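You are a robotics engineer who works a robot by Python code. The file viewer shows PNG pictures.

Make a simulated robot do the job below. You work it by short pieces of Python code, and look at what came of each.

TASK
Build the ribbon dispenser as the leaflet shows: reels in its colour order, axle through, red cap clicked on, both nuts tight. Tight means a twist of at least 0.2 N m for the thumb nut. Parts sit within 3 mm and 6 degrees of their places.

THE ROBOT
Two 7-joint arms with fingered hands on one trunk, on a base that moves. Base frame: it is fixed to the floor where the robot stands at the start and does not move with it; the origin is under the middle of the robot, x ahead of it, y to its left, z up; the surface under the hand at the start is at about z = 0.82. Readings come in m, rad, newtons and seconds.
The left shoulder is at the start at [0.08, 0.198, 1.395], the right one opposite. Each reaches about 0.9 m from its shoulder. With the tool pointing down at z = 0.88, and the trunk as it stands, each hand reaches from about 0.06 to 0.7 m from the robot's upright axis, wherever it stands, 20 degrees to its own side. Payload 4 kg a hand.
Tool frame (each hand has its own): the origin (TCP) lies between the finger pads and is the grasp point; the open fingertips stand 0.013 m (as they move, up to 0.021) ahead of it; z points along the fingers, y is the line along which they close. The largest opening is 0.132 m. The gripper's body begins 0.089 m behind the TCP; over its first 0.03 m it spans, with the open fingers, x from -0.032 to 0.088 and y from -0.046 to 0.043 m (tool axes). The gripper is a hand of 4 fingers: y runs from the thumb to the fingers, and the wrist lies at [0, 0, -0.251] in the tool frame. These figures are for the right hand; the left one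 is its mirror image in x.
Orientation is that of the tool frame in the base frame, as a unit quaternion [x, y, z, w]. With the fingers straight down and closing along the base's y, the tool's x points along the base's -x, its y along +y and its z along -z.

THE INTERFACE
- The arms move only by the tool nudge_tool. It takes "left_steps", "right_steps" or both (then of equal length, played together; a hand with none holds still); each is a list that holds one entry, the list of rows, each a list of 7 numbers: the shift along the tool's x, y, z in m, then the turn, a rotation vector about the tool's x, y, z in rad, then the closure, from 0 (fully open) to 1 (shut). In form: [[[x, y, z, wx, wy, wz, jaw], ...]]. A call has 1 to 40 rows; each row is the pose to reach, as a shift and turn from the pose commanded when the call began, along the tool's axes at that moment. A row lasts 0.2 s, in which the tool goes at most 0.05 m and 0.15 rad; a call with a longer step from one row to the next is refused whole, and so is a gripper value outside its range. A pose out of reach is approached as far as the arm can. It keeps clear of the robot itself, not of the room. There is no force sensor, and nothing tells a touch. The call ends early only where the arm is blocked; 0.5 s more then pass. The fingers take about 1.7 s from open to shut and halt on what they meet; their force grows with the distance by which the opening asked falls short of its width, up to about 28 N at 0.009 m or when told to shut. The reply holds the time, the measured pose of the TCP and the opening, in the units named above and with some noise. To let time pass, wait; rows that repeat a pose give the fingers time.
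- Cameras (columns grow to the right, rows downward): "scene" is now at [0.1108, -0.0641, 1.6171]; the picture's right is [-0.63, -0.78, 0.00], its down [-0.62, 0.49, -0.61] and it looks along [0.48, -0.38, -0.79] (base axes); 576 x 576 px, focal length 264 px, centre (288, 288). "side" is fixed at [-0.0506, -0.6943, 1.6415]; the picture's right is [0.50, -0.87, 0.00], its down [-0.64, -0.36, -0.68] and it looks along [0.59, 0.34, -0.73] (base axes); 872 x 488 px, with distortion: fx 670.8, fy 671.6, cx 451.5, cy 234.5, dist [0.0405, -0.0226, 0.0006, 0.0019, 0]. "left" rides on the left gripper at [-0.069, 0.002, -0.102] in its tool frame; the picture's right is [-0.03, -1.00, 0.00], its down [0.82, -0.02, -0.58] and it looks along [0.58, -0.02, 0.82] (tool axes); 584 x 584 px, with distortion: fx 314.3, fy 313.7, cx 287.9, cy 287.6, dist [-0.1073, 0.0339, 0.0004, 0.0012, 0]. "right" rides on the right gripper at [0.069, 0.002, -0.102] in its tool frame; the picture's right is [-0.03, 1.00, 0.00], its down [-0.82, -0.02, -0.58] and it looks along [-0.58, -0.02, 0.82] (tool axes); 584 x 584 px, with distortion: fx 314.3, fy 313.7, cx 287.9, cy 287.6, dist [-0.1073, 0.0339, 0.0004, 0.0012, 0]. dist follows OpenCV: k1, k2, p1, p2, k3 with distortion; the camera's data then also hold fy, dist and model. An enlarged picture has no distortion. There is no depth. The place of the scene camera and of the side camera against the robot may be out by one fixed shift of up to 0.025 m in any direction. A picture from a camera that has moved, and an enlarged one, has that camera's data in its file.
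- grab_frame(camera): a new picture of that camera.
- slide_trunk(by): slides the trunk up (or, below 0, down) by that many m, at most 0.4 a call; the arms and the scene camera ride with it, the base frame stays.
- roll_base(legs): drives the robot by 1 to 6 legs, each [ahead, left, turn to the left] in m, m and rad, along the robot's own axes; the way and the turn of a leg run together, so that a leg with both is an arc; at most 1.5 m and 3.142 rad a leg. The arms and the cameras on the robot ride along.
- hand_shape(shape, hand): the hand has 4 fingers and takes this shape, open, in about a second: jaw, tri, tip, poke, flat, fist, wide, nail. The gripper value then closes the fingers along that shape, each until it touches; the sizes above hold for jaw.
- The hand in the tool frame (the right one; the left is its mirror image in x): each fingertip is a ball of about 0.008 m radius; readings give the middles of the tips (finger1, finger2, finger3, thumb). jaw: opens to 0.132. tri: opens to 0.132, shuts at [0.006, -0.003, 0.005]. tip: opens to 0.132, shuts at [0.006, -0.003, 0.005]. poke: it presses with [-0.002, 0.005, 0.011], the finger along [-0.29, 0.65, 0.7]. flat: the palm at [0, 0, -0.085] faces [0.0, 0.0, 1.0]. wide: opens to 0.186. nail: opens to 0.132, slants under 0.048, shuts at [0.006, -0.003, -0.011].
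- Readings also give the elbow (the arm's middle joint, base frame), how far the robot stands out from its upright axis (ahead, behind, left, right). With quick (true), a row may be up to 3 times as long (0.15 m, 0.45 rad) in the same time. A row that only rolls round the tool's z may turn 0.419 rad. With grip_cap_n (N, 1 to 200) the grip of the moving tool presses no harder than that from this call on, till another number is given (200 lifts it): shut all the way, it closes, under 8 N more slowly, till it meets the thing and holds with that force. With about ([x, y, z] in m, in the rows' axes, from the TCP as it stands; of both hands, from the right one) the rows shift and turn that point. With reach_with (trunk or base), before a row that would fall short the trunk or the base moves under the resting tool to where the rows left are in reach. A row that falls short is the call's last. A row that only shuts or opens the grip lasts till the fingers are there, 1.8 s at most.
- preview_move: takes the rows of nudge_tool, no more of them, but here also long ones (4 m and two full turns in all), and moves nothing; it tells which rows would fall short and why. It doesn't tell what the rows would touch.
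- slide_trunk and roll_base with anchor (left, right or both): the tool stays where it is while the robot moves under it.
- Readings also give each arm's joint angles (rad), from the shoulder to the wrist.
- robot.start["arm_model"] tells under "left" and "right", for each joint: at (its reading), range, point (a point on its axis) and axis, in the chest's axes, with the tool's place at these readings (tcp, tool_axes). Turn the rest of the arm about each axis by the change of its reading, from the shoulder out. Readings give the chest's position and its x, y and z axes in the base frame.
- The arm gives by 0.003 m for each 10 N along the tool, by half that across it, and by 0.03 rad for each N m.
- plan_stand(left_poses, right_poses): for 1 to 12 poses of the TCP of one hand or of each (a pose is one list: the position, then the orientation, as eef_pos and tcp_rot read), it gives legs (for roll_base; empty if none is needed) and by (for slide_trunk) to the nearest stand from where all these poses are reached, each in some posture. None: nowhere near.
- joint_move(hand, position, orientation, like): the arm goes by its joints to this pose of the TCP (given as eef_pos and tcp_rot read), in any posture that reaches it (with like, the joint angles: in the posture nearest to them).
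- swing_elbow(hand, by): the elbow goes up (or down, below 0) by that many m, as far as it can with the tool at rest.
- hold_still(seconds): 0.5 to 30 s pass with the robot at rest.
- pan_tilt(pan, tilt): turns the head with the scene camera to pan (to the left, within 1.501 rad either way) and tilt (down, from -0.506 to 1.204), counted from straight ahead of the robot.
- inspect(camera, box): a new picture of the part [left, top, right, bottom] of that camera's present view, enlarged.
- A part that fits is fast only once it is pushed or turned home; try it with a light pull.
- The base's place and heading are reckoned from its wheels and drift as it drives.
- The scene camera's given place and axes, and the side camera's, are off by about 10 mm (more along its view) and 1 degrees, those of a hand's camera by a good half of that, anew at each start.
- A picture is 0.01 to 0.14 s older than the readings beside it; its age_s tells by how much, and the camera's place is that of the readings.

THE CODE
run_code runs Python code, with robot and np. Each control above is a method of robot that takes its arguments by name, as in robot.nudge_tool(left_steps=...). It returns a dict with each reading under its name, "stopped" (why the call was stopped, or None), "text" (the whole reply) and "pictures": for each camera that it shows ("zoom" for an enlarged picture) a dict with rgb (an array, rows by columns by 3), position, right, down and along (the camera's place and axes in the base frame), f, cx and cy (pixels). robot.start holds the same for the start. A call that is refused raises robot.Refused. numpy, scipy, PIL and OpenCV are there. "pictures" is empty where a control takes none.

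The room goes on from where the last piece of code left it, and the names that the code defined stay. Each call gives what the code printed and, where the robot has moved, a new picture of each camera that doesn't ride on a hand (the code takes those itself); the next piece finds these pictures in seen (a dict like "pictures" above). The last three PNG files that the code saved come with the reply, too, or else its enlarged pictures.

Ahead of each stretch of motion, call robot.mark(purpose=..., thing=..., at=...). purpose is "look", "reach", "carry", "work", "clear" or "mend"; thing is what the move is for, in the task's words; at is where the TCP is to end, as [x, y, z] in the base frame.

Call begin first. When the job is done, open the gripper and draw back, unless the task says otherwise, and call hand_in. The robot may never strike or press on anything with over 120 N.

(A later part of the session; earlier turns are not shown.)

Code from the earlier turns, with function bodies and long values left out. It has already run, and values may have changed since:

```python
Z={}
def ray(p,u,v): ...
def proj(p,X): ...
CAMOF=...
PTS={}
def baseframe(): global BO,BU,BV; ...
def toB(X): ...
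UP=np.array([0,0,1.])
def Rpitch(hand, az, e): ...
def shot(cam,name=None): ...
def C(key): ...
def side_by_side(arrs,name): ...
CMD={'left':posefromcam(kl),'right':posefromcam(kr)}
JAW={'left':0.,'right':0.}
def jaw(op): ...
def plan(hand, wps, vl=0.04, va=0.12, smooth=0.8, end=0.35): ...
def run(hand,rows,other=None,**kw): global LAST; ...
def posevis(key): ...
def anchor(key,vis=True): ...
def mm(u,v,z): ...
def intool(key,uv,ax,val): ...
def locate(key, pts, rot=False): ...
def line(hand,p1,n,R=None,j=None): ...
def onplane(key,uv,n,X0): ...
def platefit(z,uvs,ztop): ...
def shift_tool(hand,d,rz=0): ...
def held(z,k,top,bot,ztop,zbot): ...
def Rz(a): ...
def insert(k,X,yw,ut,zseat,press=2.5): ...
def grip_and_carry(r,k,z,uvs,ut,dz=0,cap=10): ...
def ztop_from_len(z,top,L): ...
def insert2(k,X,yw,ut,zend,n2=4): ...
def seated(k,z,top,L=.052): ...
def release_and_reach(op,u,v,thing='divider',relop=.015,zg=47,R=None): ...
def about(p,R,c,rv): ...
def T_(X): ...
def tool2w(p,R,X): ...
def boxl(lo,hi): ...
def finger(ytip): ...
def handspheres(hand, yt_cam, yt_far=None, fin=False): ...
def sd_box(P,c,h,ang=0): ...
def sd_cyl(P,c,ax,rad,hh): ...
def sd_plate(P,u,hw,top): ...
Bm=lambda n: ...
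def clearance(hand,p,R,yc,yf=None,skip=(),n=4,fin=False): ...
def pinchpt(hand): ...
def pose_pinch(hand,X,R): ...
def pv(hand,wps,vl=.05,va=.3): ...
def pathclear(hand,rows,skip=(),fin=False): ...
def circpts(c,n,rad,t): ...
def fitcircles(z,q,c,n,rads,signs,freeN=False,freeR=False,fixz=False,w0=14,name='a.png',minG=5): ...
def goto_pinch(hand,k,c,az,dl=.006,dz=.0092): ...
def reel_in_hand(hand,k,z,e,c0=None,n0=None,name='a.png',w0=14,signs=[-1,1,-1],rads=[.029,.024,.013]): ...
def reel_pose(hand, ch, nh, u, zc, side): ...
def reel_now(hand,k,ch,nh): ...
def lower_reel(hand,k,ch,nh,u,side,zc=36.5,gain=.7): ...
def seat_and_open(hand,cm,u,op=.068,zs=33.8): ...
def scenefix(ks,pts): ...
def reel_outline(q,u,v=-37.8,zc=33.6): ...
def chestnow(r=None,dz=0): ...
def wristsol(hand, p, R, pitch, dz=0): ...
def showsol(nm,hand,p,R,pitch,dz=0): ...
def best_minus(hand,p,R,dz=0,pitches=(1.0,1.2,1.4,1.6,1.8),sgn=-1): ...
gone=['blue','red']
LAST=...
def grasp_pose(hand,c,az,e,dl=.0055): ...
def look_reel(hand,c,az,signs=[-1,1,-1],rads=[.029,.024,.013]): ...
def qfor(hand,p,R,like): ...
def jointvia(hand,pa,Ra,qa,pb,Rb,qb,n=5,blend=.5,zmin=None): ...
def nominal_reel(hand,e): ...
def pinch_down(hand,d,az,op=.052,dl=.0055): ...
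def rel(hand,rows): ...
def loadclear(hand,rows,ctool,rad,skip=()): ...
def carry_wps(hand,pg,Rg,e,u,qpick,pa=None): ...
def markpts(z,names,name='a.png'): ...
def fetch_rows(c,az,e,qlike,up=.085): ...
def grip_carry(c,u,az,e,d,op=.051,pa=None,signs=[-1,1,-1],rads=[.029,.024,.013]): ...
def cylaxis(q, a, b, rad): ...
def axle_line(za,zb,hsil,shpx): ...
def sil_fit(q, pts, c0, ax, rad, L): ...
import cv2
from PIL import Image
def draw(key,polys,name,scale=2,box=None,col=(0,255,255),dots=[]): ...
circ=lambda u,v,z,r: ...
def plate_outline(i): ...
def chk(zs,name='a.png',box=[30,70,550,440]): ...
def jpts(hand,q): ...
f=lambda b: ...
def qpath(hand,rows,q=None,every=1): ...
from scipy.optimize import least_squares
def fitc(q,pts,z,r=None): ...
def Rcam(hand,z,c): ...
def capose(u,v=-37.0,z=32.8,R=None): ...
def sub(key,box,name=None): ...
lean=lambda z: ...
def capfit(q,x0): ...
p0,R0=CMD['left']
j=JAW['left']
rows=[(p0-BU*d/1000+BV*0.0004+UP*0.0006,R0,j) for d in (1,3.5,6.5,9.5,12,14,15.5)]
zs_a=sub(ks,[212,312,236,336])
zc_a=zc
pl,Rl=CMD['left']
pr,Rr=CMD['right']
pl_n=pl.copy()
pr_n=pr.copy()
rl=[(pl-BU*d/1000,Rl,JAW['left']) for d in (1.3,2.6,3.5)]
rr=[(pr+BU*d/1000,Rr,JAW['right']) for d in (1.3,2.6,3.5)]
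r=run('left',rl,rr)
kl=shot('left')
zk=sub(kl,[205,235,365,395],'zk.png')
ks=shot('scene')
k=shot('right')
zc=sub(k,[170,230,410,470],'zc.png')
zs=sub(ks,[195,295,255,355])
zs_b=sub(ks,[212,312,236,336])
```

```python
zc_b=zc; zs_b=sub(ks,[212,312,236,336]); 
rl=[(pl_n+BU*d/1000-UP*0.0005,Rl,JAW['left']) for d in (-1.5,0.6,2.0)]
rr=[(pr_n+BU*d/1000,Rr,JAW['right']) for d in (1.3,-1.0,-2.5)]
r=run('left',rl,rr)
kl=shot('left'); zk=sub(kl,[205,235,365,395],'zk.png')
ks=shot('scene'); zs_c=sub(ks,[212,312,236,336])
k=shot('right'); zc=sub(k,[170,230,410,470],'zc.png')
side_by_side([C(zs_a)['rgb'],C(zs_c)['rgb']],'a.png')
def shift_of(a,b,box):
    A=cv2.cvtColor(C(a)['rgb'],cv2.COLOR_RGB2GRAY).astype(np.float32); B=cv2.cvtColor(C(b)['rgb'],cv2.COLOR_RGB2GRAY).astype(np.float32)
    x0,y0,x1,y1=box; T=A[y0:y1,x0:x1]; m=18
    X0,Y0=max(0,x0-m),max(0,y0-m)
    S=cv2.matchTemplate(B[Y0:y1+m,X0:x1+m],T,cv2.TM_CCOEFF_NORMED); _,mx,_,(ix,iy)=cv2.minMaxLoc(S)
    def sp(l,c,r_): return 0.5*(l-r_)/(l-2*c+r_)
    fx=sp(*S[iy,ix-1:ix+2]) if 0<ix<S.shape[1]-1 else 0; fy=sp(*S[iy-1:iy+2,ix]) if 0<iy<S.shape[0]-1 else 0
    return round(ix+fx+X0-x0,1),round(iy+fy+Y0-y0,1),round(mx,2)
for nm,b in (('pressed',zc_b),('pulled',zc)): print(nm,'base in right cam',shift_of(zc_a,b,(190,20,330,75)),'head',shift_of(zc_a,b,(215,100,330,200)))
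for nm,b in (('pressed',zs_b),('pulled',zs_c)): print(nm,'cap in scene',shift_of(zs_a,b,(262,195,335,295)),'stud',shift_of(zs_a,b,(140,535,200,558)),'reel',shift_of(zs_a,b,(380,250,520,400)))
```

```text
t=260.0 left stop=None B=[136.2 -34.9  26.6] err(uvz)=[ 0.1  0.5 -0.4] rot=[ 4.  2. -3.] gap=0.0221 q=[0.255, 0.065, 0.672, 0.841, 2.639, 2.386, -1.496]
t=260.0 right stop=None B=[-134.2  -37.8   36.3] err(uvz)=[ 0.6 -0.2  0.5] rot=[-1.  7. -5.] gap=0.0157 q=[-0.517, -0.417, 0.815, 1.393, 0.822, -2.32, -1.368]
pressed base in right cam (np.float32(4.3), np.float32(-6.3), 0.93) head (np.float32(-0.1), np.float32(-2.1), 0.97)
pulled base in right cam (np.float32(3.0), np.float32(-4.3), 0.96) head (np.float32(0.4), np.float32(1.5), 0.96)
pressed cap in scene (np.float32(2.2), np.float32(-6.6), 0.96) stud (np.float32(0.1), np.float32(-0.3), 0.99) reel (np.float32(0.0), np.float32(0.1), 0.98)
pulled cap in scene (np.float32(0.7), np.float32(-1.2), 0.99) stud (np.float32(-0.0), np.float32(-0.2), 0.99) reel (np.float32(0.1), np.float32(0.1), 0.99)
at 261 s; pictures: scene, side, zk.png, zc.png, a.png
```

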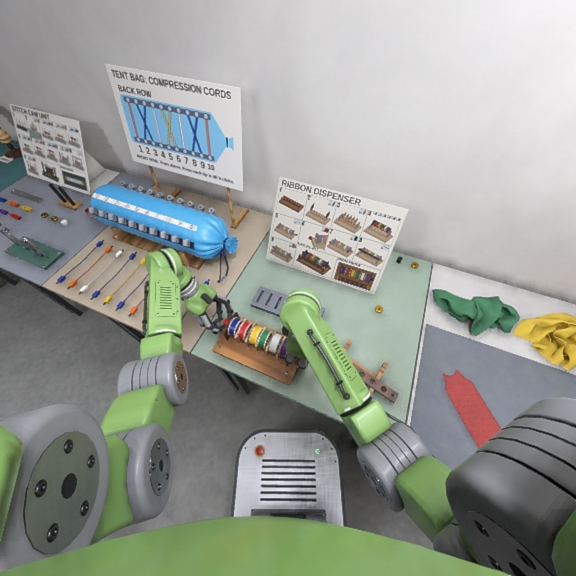

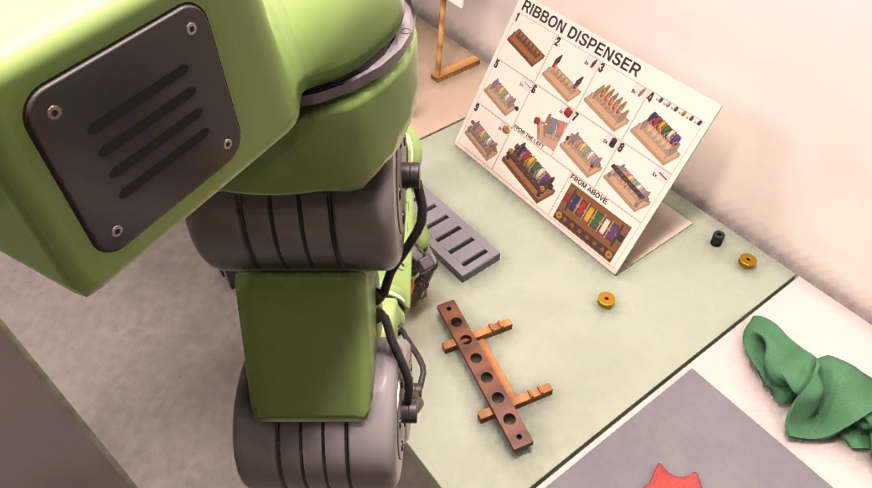

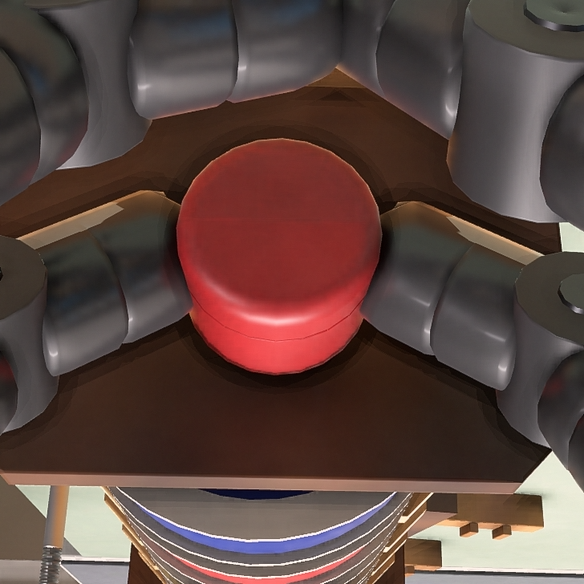

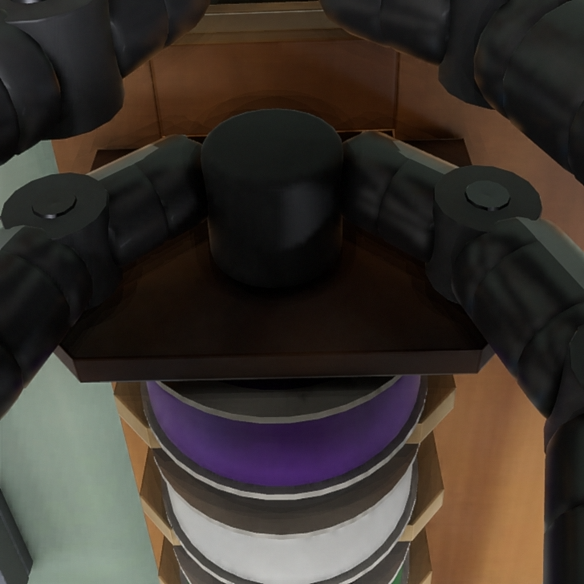

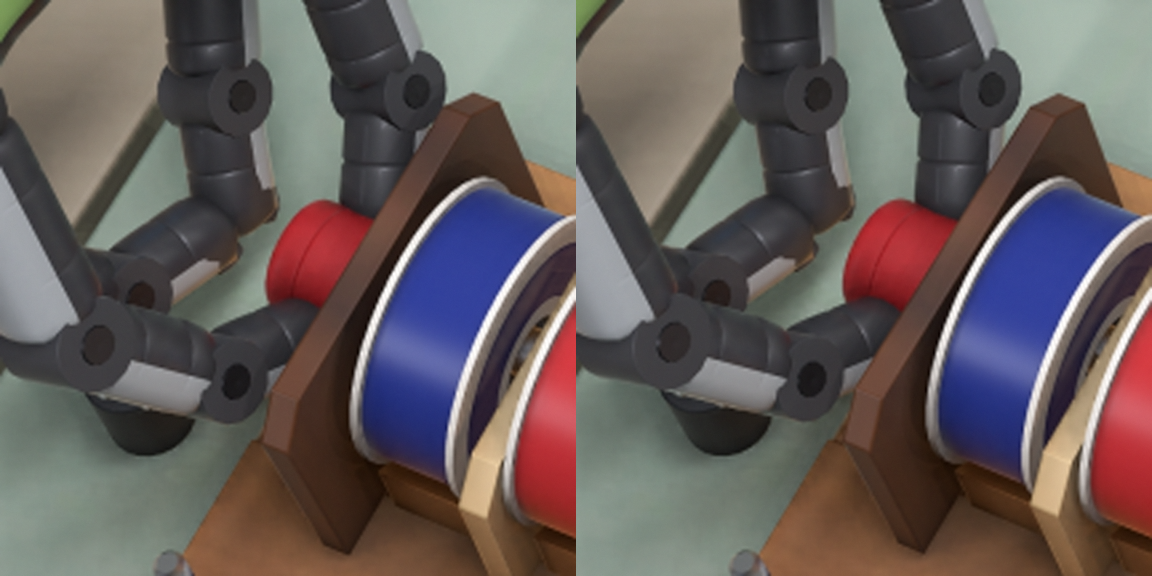

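```python
zr=[x for x in Z if x.startswith('z') and CAMOF.get(x)=='right' and abs(Z[x]['f']-728.9)<0.5 and abs(Z[x]['cy']-137.7)<0.5]
zl_=[x for x in Z if x.startswith('z') and CAMOF.get(x)=='left' and abs(Z[x]['f']-1125.6)<0.5 and abs(Z[x]['cy']-190.9)<0.5]
print(zr,zl_)
for b in zr[1:]: print(b,'head',shift_of(zr[1],b,(215,100,330,200)),'base',shift_of(zr[1],b,(190,20,330,75)))
for b in zl_[2:]: print(b,'cap',shift_of(zl_[3],b,(205,280,355,360)))
```

```text
['z309', 'z333', 'z342', 'z376', 'z383', 'z393'] ['z180', 'z351', 'z353', 'z355', 'z360', 'z363', 'z368', 'z372', 'z379', 'z389']
z333 head (np.float32(-0.0), np.float32(0.0), 1.0) base (np.float32(-0.0), np.float32(-0.0), 1.0)
z342 head (np.float32(1.6), np.float32(-0.9), 0.98) base (-18, 18, 0.37)
z376 head (np.float32(0.6), np.float32(-0.3), 0.84) base (np.float32(-7.6), -18, 0.73)
z383 head (np.float32(0.6), np.float32(-2.6), 0.8) base (-18, 18, 0.43)
z393 head (np.float32(1.0), np.float32(1.1), 0.87) base (-18, 18, 0.36)
z353 cap (np.float32(-0.0), np.float32(-0.0), 1.0)
z355 cap (np.float32(-0.0), np.float32(-0.0), 1.0)
z360 cap (np.float32(0.0), np.float32(-0.0), 1.0)
z363 cap (np.float32(-0.1), np.float32(-0.2), 0.98)
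z368 cap (np.float32(-0.1), np.float32(-0.2), 0.98)
z372 cap (np.float32(-2.8), np.float32(-3.0), 0.86)
z379 cap (np.float32(-1.6), np.float32(-3.2), 0.9)
z389 cap (np.float32(-1.1), np.float32(-0.3), 0.9)
at 261 s; pictures: none, as the robot has not moved
```

```python
import matplotlib
def reelprofile(zs,name='a.png',r=28.8,angs=(-10,50)):
    q=C(zs); im=q['rgb'].astype(np.float32)
    us=np.arange(110,-110,-0.2); A=np.radians(np.linspace(angs[0],angs[1],41))
    mx=np.zeros((len(A),len(us)),np.float32); my=mx.copy()
    for i,a in enumerate(A):
        P=np.array([proj(q,mm(u,-37.8-r*np.sin(a),33.6+r*np.cos(a))) for u in (110,55,0,-55,-110)])
        from numpy.polynomial import polynomial as Pn
        for m_,c_ in ((mx,0),(my,1)): m_[i]=np.polyval(np.polyfit([110,55,0,-55,-110],P[:,c_],3),us)
    S=cv2.remap(im,mx,my,cv2.INTER_CUBIC); S=np.clip(S,0,255).astype(np.uint8)
    S=cv2.resize(S,None,fx=1,fy=4,interpolation=cv2.INTER_LINEAR)
    S=np.vstack([S,np.zeros((30,S.shape[1],3),np.uint8)])
    for uc in [85,51,17,-17,-51,-85]:
        for s in (-10.5,10.5):
            x=int(round((110-(uc+s))/0.2)); S[-50:,x]=(0,255,255)
    Image.fromarray(S).save(name)
    W=cv2.remap(im,mx,my,cv2.INTER_CUBIC).min(2).mean(0)
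    out=[]
    for uc in [85,51,17,-17,-51,-85]:
        ds=np.arange(-5,5.1,0.1); sc=[np.interp(-(uc+d+9.7),-us,W)+np.interp(-(uc+d-9.7),-us,W)-0.5*(np.interp(-(uc+d+12),-us,W)+np.interp(-(uc+d-12),-us,W)+np.interp(-(uc+d+7.6),-us,W)+np.interp(-(uc+d-7.6),-us,W)) for d in ds]
        out.append(round(float(ds[int(np.argmax(sc))]),1))
    return out
ks=shot('scene'); zs=sub(ks,[215,305,310,385],'zs.png')
scenefix(ks,[(zs,PTS['studL'],11,267),(zs,PTS['studR'],433,450),(zs,PTS['cFR'],454,531)])
print(reelprofile(zs))
chk(zs,'b.png')
```

```text
Traceback (most recent call last):
  File "code168", line 1, in <module>
    import matplotlib
ModuleNotFoundError: No module named 'matplotlib'
at 261 s; pictures: none, as the robot has not moved
```

```python
def reelprofile(zs,name='a.png',r=28.8,angs=(-10,50)):
    q=C(zs); im=q['rgb'].astype(np.float32)
    us=np.arange(110,-110,-0.2); A=np.radians(np.linspace(angs[0],angs[1],41))
    mx=np.zeros((len(A),len(us)),np.float32); my=mx.copy()
    for i,a in enumerate(A):
        P=np.array([proj(q,mm(u,-37.8-r*np.sin(a),33.6+r*np.cos(a))) for u in (110,55,0,-55,-110)])
        for m_,c_ in ((mx,0),(my,1)): m_[i]=np.polyval(np.polyfit([110,55,0,-55,-110],P[:,c_],3),us)
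    S=cv2.remap(im,mx,my,cv2.INTER_CUBIC); S=np.clip(S,0,255).astype(np.uint8)
    S=cv2.resize(S,None,fx=1,fy=4,interpolation=cv2.INTER_LINEAR)
    S=np.vstack([S,np.zeros((30,S.shape[1],3),np.uint8)])
    for uc in [85,51,17,-17,-51,-85]:
        for s in (-10.5,10.5):
            x=int(round((110-(uc+s))/0.2)); S[-50:,x]=(0,255,255)
    Image.fromarray(S).save(name)
    W=cv2.remap(im,mx,my,cv2.INTER_CUBIC).min(2).mean(0)
    out=[]
    for uc in [85,51,17,-17,-51,-85]:
        g=lambda x:np.interp(-x,-us,W)
        ds=np.arange(-5,5.1,0.1); sc=[g(uc+d+9.7)+g(uc+d-9.7)-0.5*(g(uc+d+12)+g(uc+d-12)+g(uc+d+7.6)+g(uc+d-7.6)) for d in ds]
        out.append(round(float(ds[int(np.argmax(sc))]),1))
    return out
ks=shot('scene'); zs=sub(ks,[215,305,310,385],'zs.png')
scenefix(ks,[(zs,PTS['studL'],11,267),(zs,PTS['studR'],433,450),(zs,PTS['cFR'],454,531)])
print(reelprofile(zs))
chk(zs,'b.png')
```

```text
res [-1.1  0.1  1.1  0.3  0.1 -0.5]
[1.7, 3.0, -1.7, 3.7, 2.7, 4.1]
at 263 s; pictures: zs.png, a.png, b.png
```

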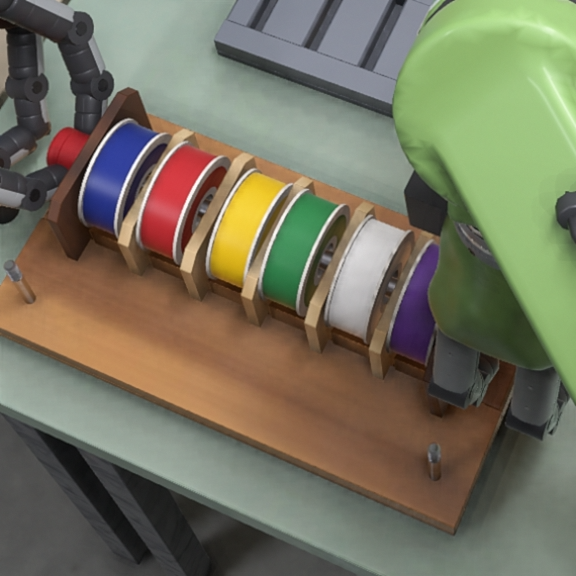

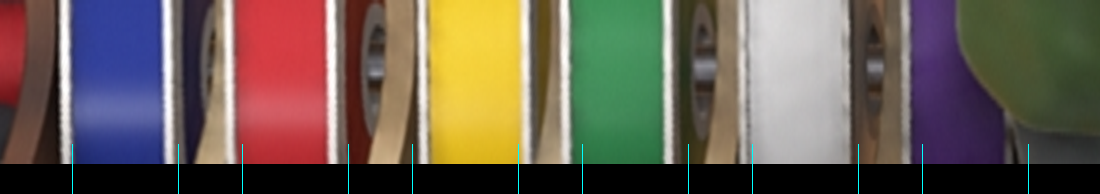

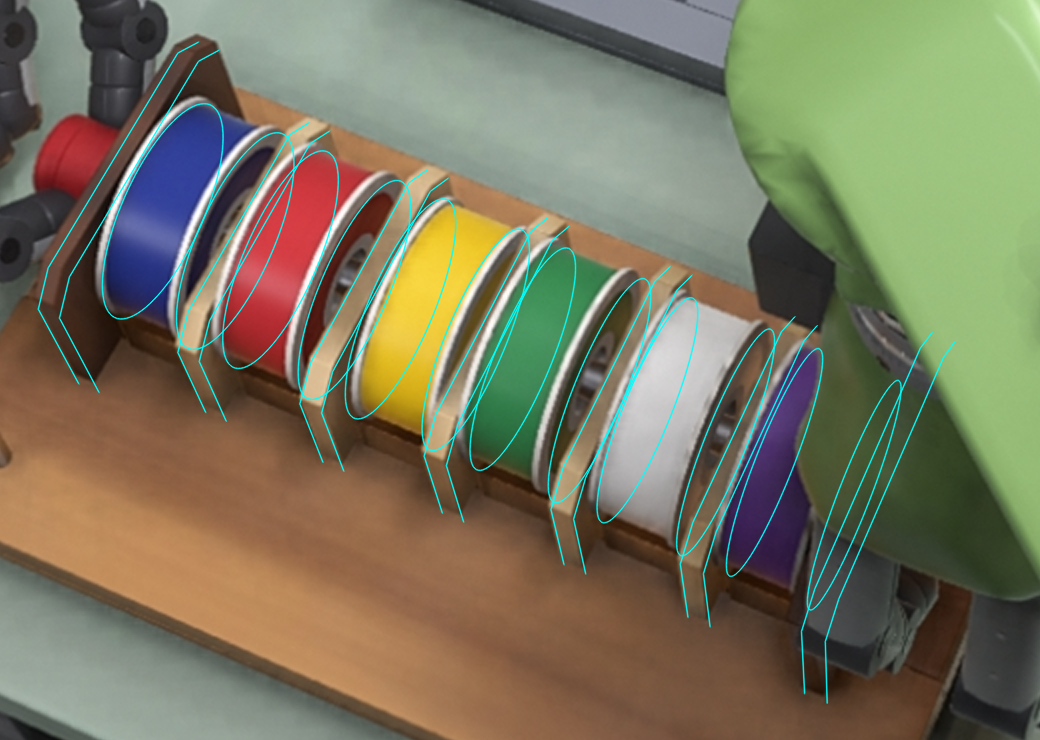

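```python
zh=sub(ks,[258,328,288,358],'zh.png')
scenefix(ks,[(zs,PTS['studL'],11,267),(zs,PTS['studR'],433,450),(zs,PTS['cFR'],454,531)])
skip=tuple(gone)+('axle','cap')
for nm,u0 in (('white+purple',-68+3.4),('green+white',-34+3.2),('purple only',-85+4-18),('blue+red',68+2.4)):
    Rv=Rpitch('right',-90,90)
    for z in (33.6,38):
        p=mm(u0,-37.8,z+5)
        print(nm,z,[c for c in clearance('right',p,Rv,41,41,skip=skip+tuple('reel%d'%i for i in range(1,7)),n=4)])
```

```text
res [-1.1  0.1  1.1  0.3  0.1 -0.5]
white+purple 33.6 [(3.4, 'plate5', 'fingerFar'), (5.0, 'plate6', 'fingerCam'), (7.9, 'plate7', 'fingerCam'), (12.7, 'wedge5-1', 'fingerFar')]
white+purple 38 [(3.4, 'plate5', 'fingerFar'), (5.0, 'plate6', 'fingerCam'), (7.9, 'plate7', 'fingerCam'), (16.2, 'wedge5-1', 'fingerFar')]
green+white 33.6 [(3.5, 'plate4', 'fingerFar'), (5.2, 'plate5', 'fingerCam'), (9.1, 'plate6', 'fingerCam'), (12.7, 'wedge4-1', 'fingerFar')]
green+white 38 [(3.5, 'plate4', 'fingerFar'), (5.2, 'plate5', 'fingerCam'), (9.1, 'plate6', 'fingerCam'), (16.2, 'wedge4-1', 'fingerFar')]
purple only 33.6 [(3.5, 'plate7', 'fingerCam'), (3.7, 'plate6', 'fingerFar'), (5.0, 'stud-1', 'fingerCam'), (12.7, 'wedge6-1', 'fingerFar')]
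purple only 38 [(3.5, 'plate7', 'fingerCam'), (3.7, 'plate6', 'fingerFar'), (7.2, 'stud-1', 'fingerCam'), (16.2, 'wedge6-1', 'fingerFar')]
blue+red 33.6 [(2.1, 'plate1', 'fingerFar'), (5.9, 'plate2', 'fingerCam'), (8.4, 'plate3', 'fingerCam'), (12.7, 'wedge1-1', 'fingerFar')]
blue+red 38 [(2.1, 'plate1', 'fingerFar'), (5.9, 'plate2', 'fingerCam'), (8.4, 'plate3', 'fingerCam'), (16.2, 'wedge1-1', 'fingerFar')]
at 265 s; pictures: zh.png
```

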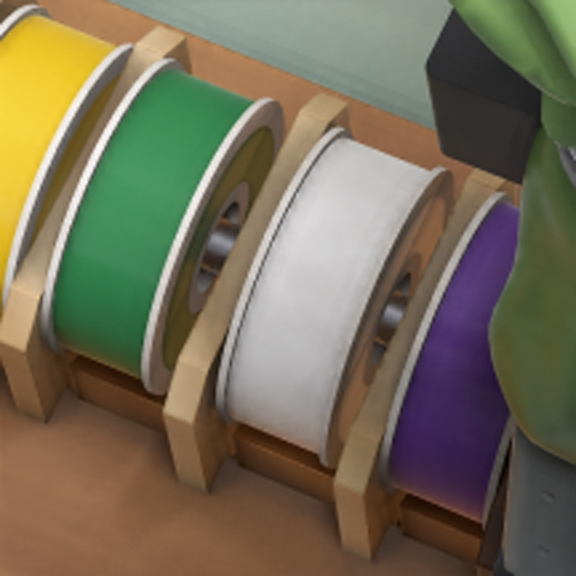

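```python
pl1=pl_n+BU*(0.1-1.3)/1000-UP*0.001; pr1=pr_n+BU*(-0.1-1.3)/1000-UP*0.0003
jl,jr=JAW['left'],JAW['right']
RvL_=Rpitch('left',90,90); RvR_=Rpitch('right',-90,90)
rl=[(pl1+BU*0.0012,Rl,jl),(pl1,Rl,jl),(pl1+BU*0.00005,Rl,jaw(0.036))]
rr=[(pr1-BU*0.0003,Rr,jr),(pr1,Rr,jr),(pr1+BU*0.00005,Rr,jaw(0.036))]
rl[2]=(pl1,Rl,jaw(0.038)); rr[2]=(pr1,Rr,jaw(0.038))
robot.mark(purpose='clear',thing='red cap and axle',at=mm(69,-38,82).tolist())
r=run('left',rl,rr)
print(r['left_fingertips'],r['right_fingertips'])
hl=mm(69.2,-38,82); hr=mm(-96.8,-37.4,80)
rl=plan('left',[(pl1+BU*0.008+UP*0.02,Rpitch('left',90,112),jaw(0.042),0.6),(mm(138,-37,84),Rpitch('left',90,96),jaw(0.056)),(hl,RvL_,jaw(0.066))],vl=0.03)
rr=plan('right',[(pr1-BU*0.004+UP*0.015,Rr,jaw(0.040),0.5),(mm(-135,-37.4,82),RvR_,jaw(0.052),0.7),(hr,RvR_,jaw(0.066))],vl=0.025)
skip=tuple(gone)+('axle','cap')
print(len(rl),len(rr),pathclear('left',rl,skip),pathclear('right',rr,skip))
ks=shot('scene'); zs=sub(ks,[205,300,310,385],'zs.png')
```

```text
t=266.4 left stop=None B=[134.9 -33.8  27.7] err(uvz)=[2.  1.5 1.2] rot=[ 3.  4. -3.] gap=0.0383 q=[0.25, 0.056, 0.675, 0.85, 2.639, 2.386, -1.491]
t=266.4 right stop=None B=[-135.   -37.7   36.5] err(uvz)=[-1.3 -0.1  1. ] rot=[ 4.  3. -5.] gap=0.036 q=[-0.518, -0.417, 0.815, 1.391, 0.82, -2.32, -1.368]
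[[-0.0174, 0.0274, 0.0052], [0.0172, 0.027, 0.0049], [0.0182, -0.0273, 0.0053], [-0.0184, -0.0276, 0.0061]] [[0.018, 0.0274, 0.0057], [-0.0177, 0.0178, 0.0023], [-0.0179, -0.0181, 0.0026], [0.0182, -0.0272, 0.0056]]
7 6 [(4.5, 0, 'plate1', 'fingerFar'), (7.8, 1, 'plate1', 'fingerFar')] [(1.5, 0, 'plate7', 'fingerFar'), (4.4, 1, 'plate7', 'fingerFar')]
at 266 s; pictures: scene, side, zs.png
```

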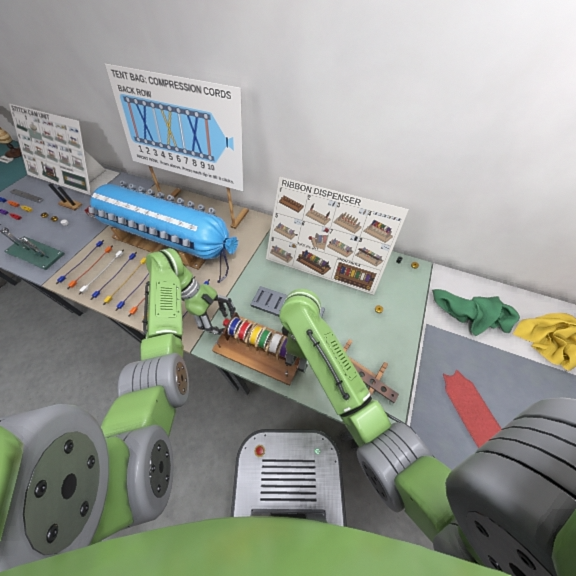

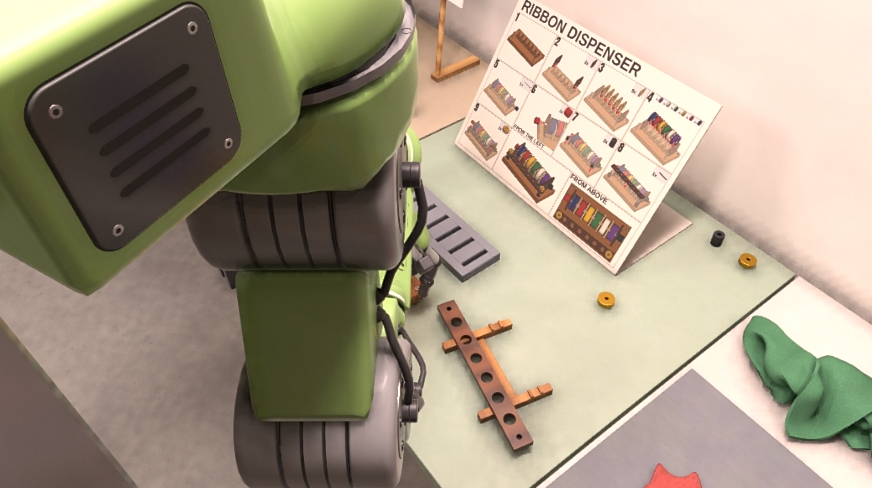

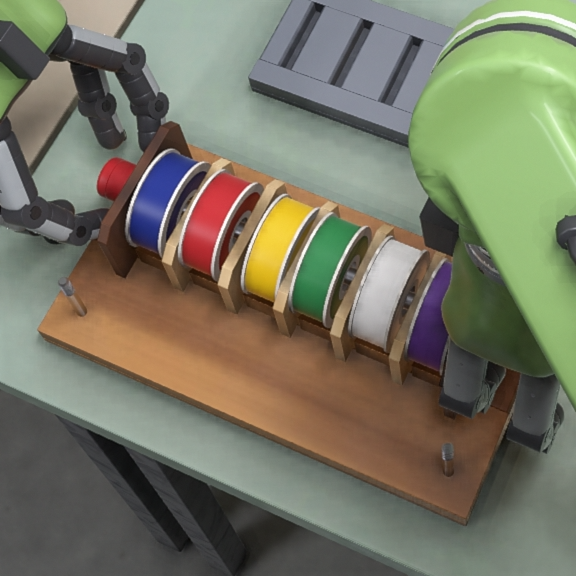

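```python
g=robot.grab_frame(camera='right'); print(g['text'][:900])
k=shot('right','r.png')
```

```text
taken
at 266 s; pictures: r.png
```

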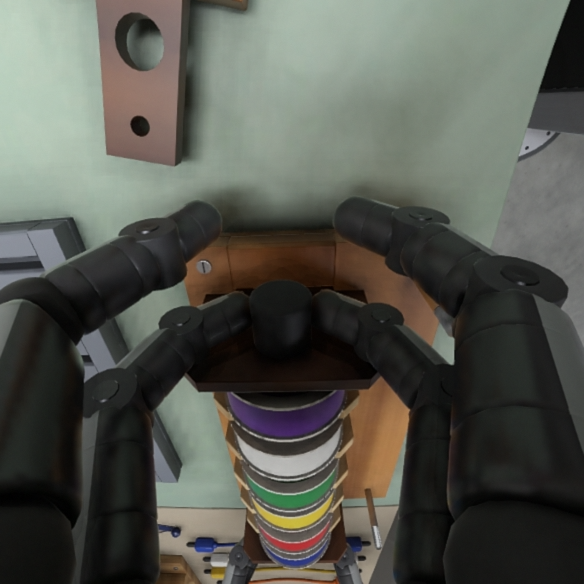

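```python
zc_new=sub(k,[170,230,410,470])
side_by_side([C(zc)['rgb'],C(zc_new)['rgb']],'a.png')
kl=shot('left'); zk4=sub(kl,[200,360,380,540],'zk4.png')
ks=shot('scene'); zs5=sub(ks,[275,335,320,380],'zs5.png')
print(LAST['text'][:1300])
```

```text
time: 266.4
left_eef_pos: [0.546, -0.0939, 0.8658]
left_tcp_rot: [-0.533, 0.811, -0.131, -0.202]
left_finger_gap: 0.0383
left_shape: jaw
left_fingertips: [[-0.0174, 0.0274, 0.0052], [0.0172, 0.027, 0.0049], [0.0182, -0.0273, 0.0053], [-0.0184, -0.0276, 0.0061]]
left_joint angles: [0.25, 0.056, 0.675, 0.85, 2.639, 2.386, -1.491]
left_elbow: [0.2932, -0.0619, 1.1213]
right_eef_pos: [0.4368, -0.3408, 0.8746]
right_tcp_rot: [-0.546, 0.837, -0.014, -0.025]
right_finger_gap: 0.036
right_shape: jaw
right_fingertips: [[0.018, 0.0274, 0.0057], [-0.0177, 0.0178, 0.0023], [-0.0179, -0.0181, 0.0026], [0.0182, -0.0272, 0.0056]]
right_joint angles: [-0.518, -0.417, 0.815, 1.391, 0.82, -2.32, -1.368]
right_elbow: [0.174, -0.4741, 1.0975]
left joints allow a turn about the tool's z of: [1.571, -4.538]
right joints allow a turn about the tool's z of: [4.538, -1.745]
trunk travel left (down, up): [-0.803, 0.037]
robot x, y, heading: [0.0693, -0.2963, -0.001]
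stands out: [0.583, 0.275, 0.366, 0.307]
chest position: [0.0715, -0.2938, 1.3904]
chest axes: [[1.0, -0.0046, -0.0019], [0.0046, 1.0, -0.0006], [0.0019, 0.0006, 1.0]]
head pan, tilt: [0.002, 0.998]
at 266 s; pictures: a.png, zk4.png, zs5.png
```

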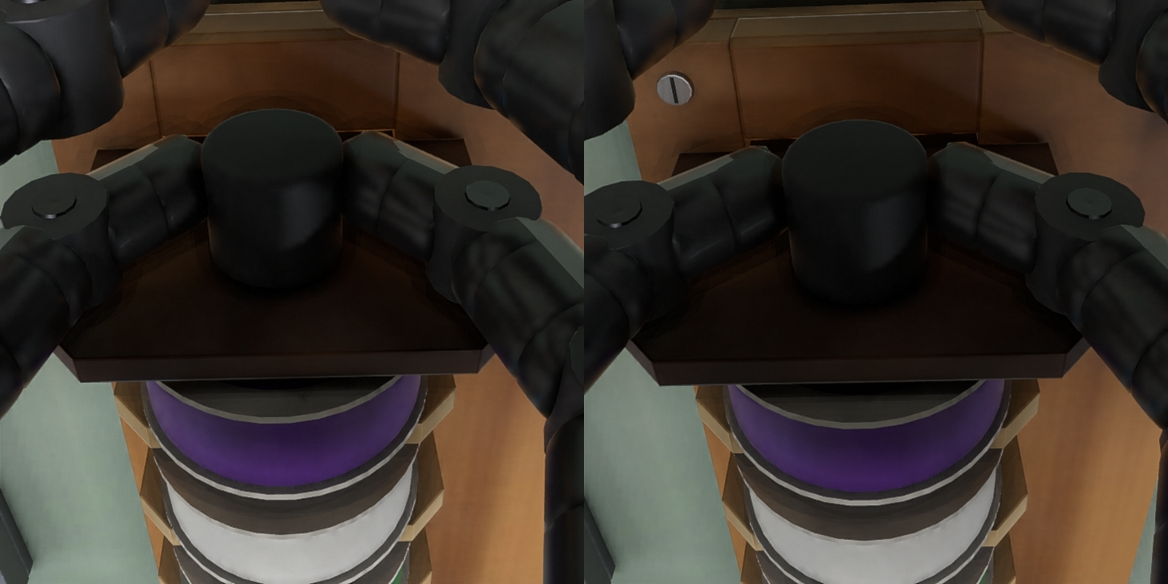

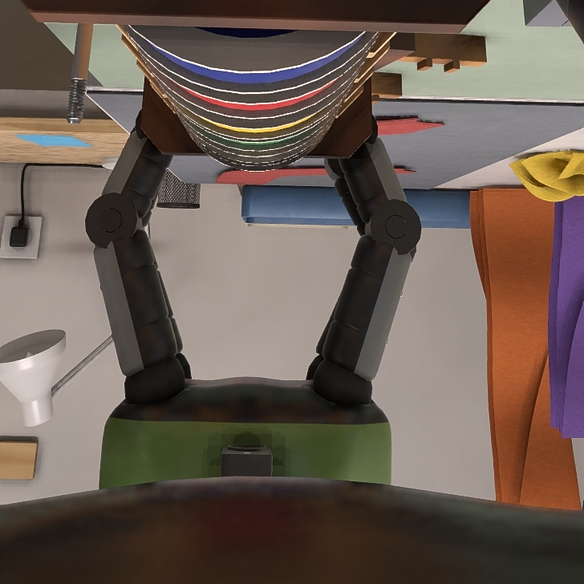

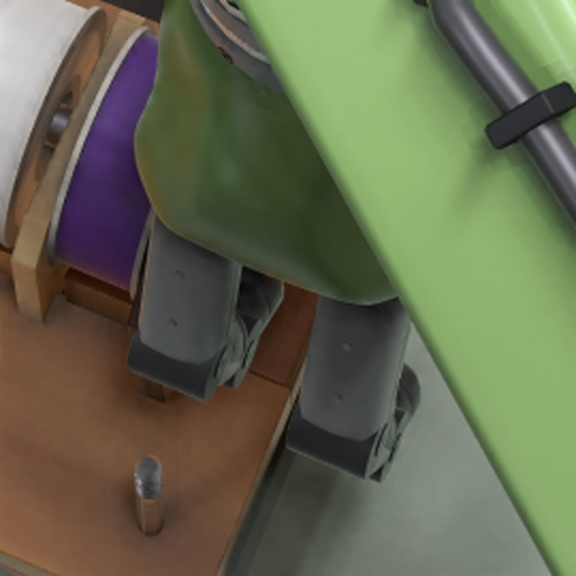

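```python
r=run('right',[(pr1,Rr,jaw(0.049))])
print(r['right_fingertips'])
k=shot('right'); zc_new=sub(k,[170,230,410,470],'zc.png')
```

```text
t=267.3 right stop=None B=[-134.9  -37.6   36.8] err(uvz)=[-1.2 -0.1  1.3] rot=[ 3.  5. -5.] gap=0.0484 q=[-0.518, -0.417, 0.815, 1.391, 0.82, -2.32, -1.368]
[[0.0176, 0.0322, 0.0052], [-0.0177, 0.0309, 0.0051], [-0.0184, -0.0323, 0.0042], [0.0191, -0.0326, 0.0051]]
at 267 s; pictures: scene, side, zc.png
```

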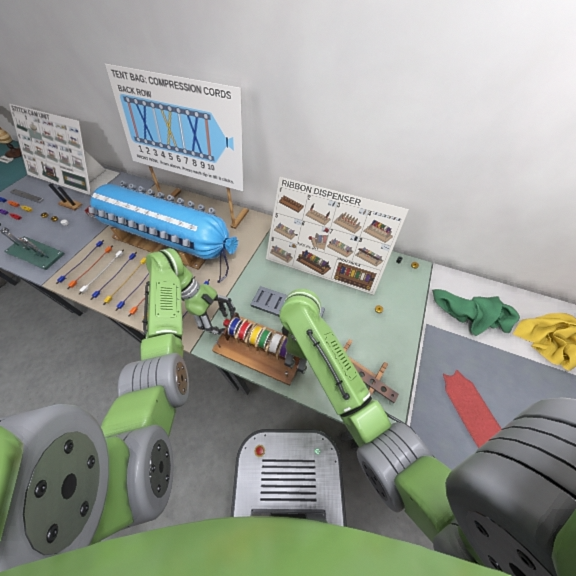

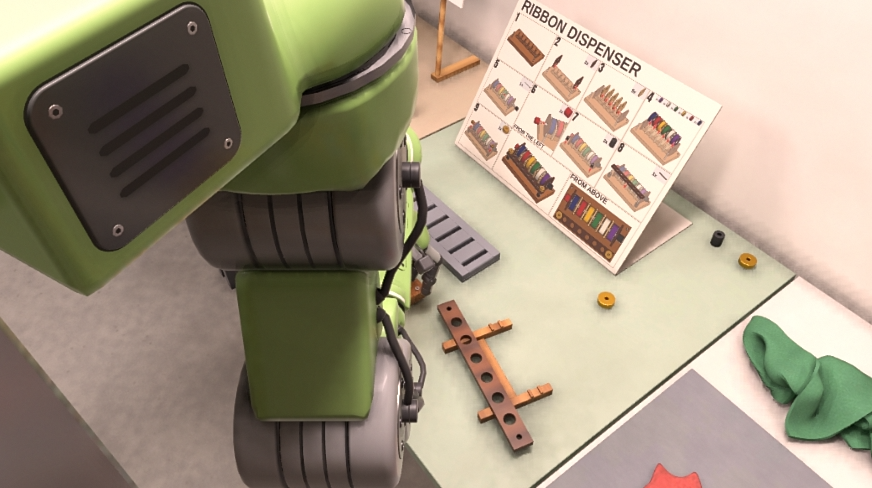

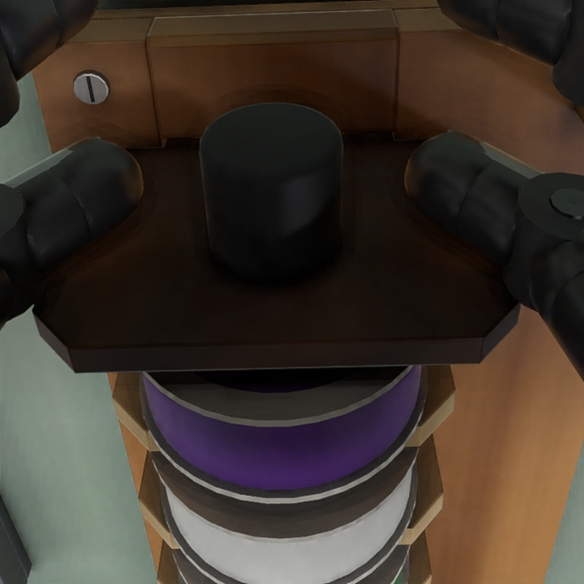

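```python
rl=plan('left',[(pl1+BU*0.008+UP*0.02,Rpitch('left',90,112),jaw(0.044),0.6),(mm(138,-37,84),Rpitch('left',90,96),jaw(0.056)),(hl,RvL_,jaw(0.068))],vl=0.03)
rr=plan('right',[(pr1-BU*0.005+UP*0.012,Rr,jaw(0.049),0.4),(mm(-137,-37.4,82),RvR_,jaw(0.056),0.7),(hr,RvR_,jaw(0.068))],vl=0.025)
print(len(rl),len(rr),pathclear('left',rl,skip),pathclear('right',rr,skip))
robot.mark(purpose='mend',thing='reels',at=hr.tolist())
r=run('left',rl,rr)
kl=shot('left','l.png'); k=shot('right','r.png')
```

```text
7 7 [(4.5, 0, 'plate1', 'fingerFar'), (7.8, 1, 'plate1', 'fingerFar')] [(1.8, 0, 'plate7', 'fingerFar'), (5.0, 1, 'plate7', 'fingerFar')]
t=269.1 left stop=None B=[ 69.7 -37.4  82.1] err(uvz)=[0.5 0.6 0.1] rot=[-1.  2.  1.] gap=0.0674 q=[-0.148, -0.347, 0.941, 1.292, 2.225, 2.405, -1.166]
t=269.1 right stop=None B=[-97.3 -39.1  82.2] err(uvz)=[-0.5 -1.7  2.2] rot=[ 2.  4. -7.] gap=0.0671 q=[-0.557, -0.401, 0.946, 1.346, 0.925, -2.416, -1.26]
at 269 s; pictures: scene, side, l.png, r.png
```

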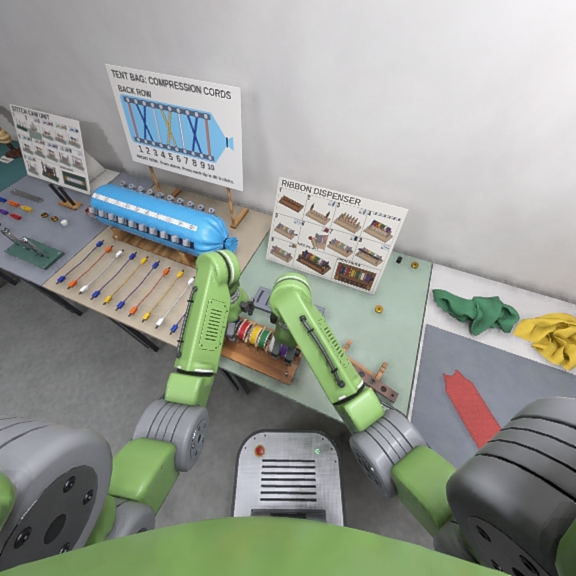

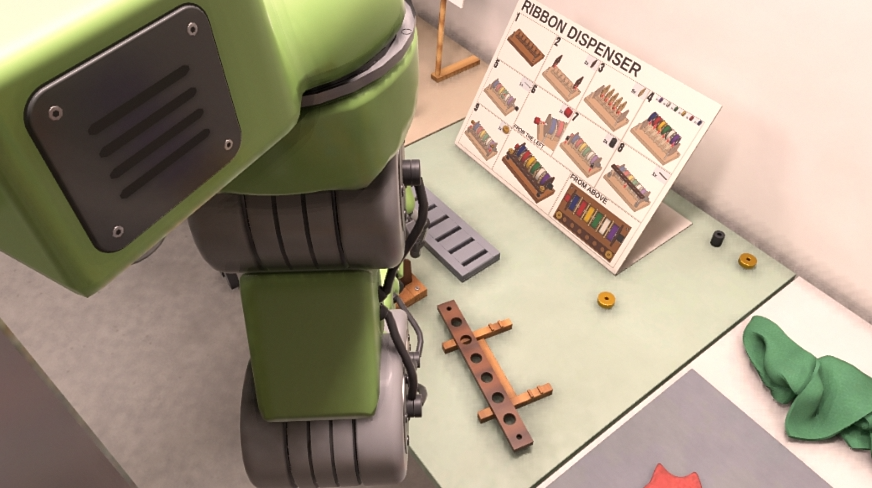

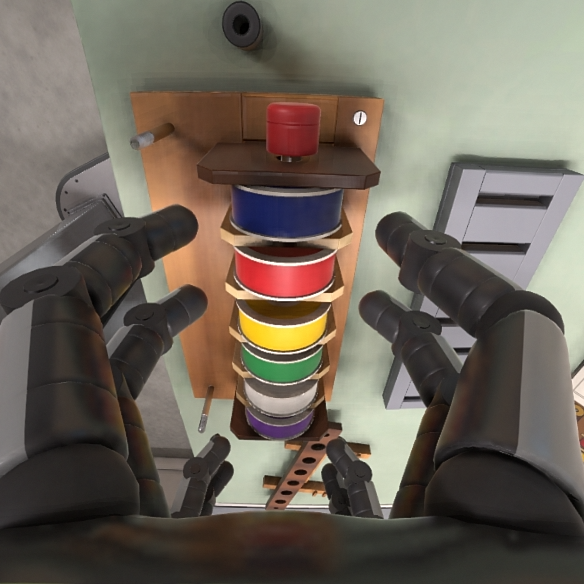

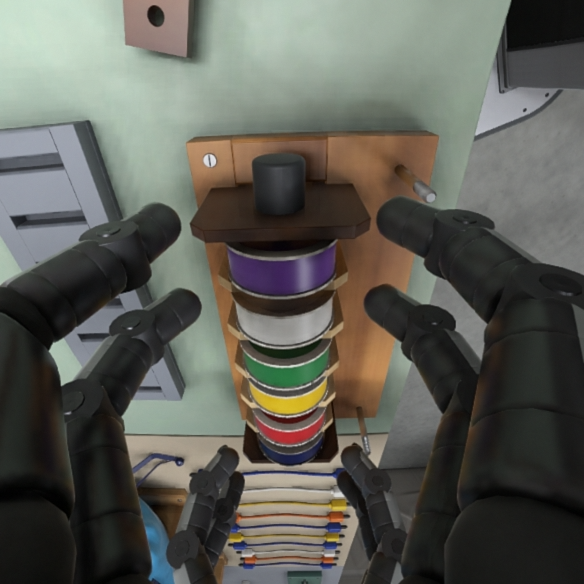

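```python
za=sub(kl,[120,70,400,350],'za.png'); zb=sub(k,[170,110,450,390],'zb.png')
za2=sub(kl,[250,90,340,180],'za2.png')
```

```text
at 269 s; pictures: za.png, zb.png, za2.png
```

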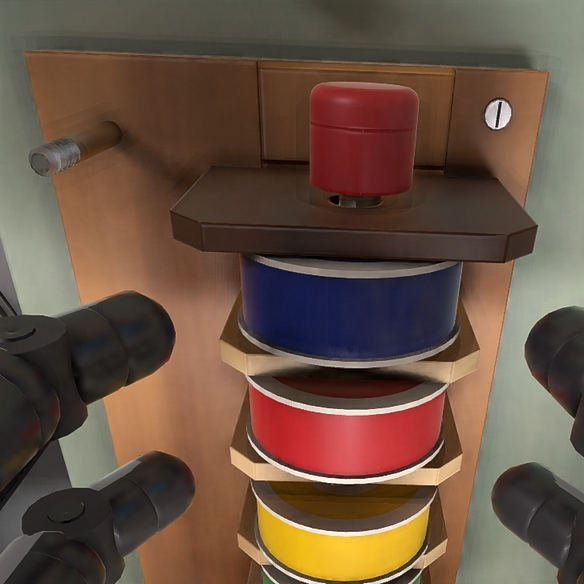

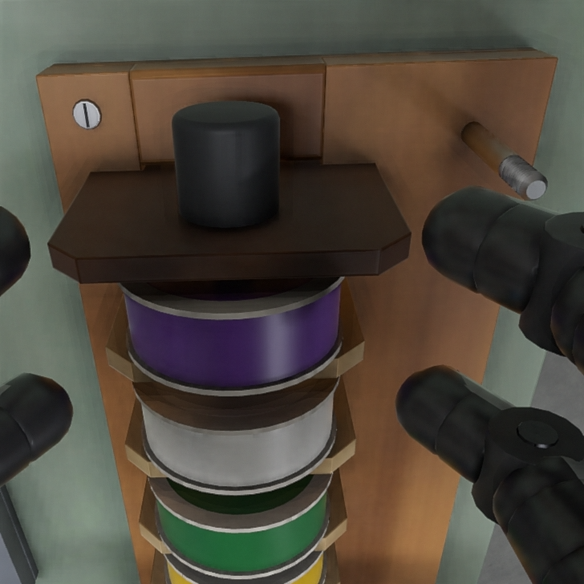

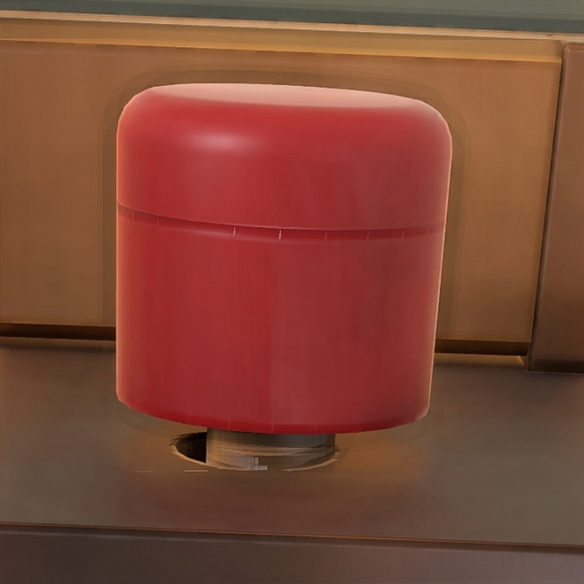

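```python
pvL,RvL=locate(kl,[(za,'screwL',498,114),(za,'studL',40,162),(za,'cFL',24,51),(za,'cBL',548,72),(kl,'studR',202,431)])
pvR,RvR=locate(k,[(zb,'screwR',87,114),(zb,'studR',536,189),(zb,'cBR',37,76),(zb,'cFR',558,57),(k,'studL',366,451)])
def ufit(q,pts,r,u0,v0=-37.8,z0=32.5,freev=True):
    def resid(x):
        out=[]
        for a,b in pts:
            o_,dd=ray(q,a,b); cc=mm(x[0],x[1],z0); t=(cc-o_)@BU/(dd@BU); P=o_+t*dd
            e=P-cc; Pn=cc+e/np.linalg.norm(e)*r/1000
            out.append(0)
        P=np.array([proj(q,X) for X in [mm(x[0],x[1]+r*np.cos(t),z0+r*np.sin(t)) for t in np.linspace(-0.2,np.pi+0.2,300)]])
        out=[]
        for pt in pts:
            d=P-np.array(pt); i=np.argmin((d**2).sum(1)); i=min(max(i,1),len(P)-2); tg=P[i+1]-P[i-1]; tg/=np.linalg.norm(tg)
            out.append(d[i][0]*tg[1]-d[i][1]*tg[0])
        return np.r_[out,(x[1]-v0)*(0.05 if freev else 100)]
    s=least_squares(resid,[u0,v0],diff_step=1e-3); return np.round(s.x,2),np.round(np.abs(s.fun).max(),1)
print('mouth',ufit(C(za2),[(118,398),(145,414),(190,425),(232,430),(275,432),(330,433),(390,428),(426,415)],12,108))
print('seam',ufit(C(za2),[(119,208),(160,220),(235,231),(280,235),(326,236),(400,233),(442,225)],12,120))
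print('head face',ufit(C(zb),[(180,212),(200,223),(228,227),(255,224),(277,212)],12,-106))
polys=[]
for u in [85,51,17,-17,-51,-85]: polys+=reel_outline(C(za),u)
for i in range(1,8): polys+=plate_outline(i)
draw(za,polys,'a.png',scale=2,box=[150,60,560,584])
polys=[]
for u in [85,51,17,-17,-51,-85]: polys+=reel_outline(C(zb),u)
for i in range(1,8): polys+=plate_outline(i)
draw(zb,polys,'b.png',scale=2,box=[30,60,440,584])
```

```text
res [-0.9 -0.3  0.7  0.7 -1.1 -0.2  1.2 -0.1 -0.6  0.3] extra [-0.1  1.5 -1.3  0.1 -0.2 -0.4] TCP [ 69.9 -37.9  83.8]
res [ 1.2  0.1 -0.7 -0.4 -0.8 -0.9  0.   0.3  1.7  2.1] extra [-0.1 -1.6 -1.6 -0.3  0.3 -0.1] TCP [-97.6 -38.4  82.8]
mouth (array([107.59, -36.1 ]), np.float64(1.2))
seam (array([120.24, -35.93]), np.float64(1.9))
head face (array([-105.,  -38.]), np.float64(1.0))
at 269 s; pictures: a.png, b.png
```

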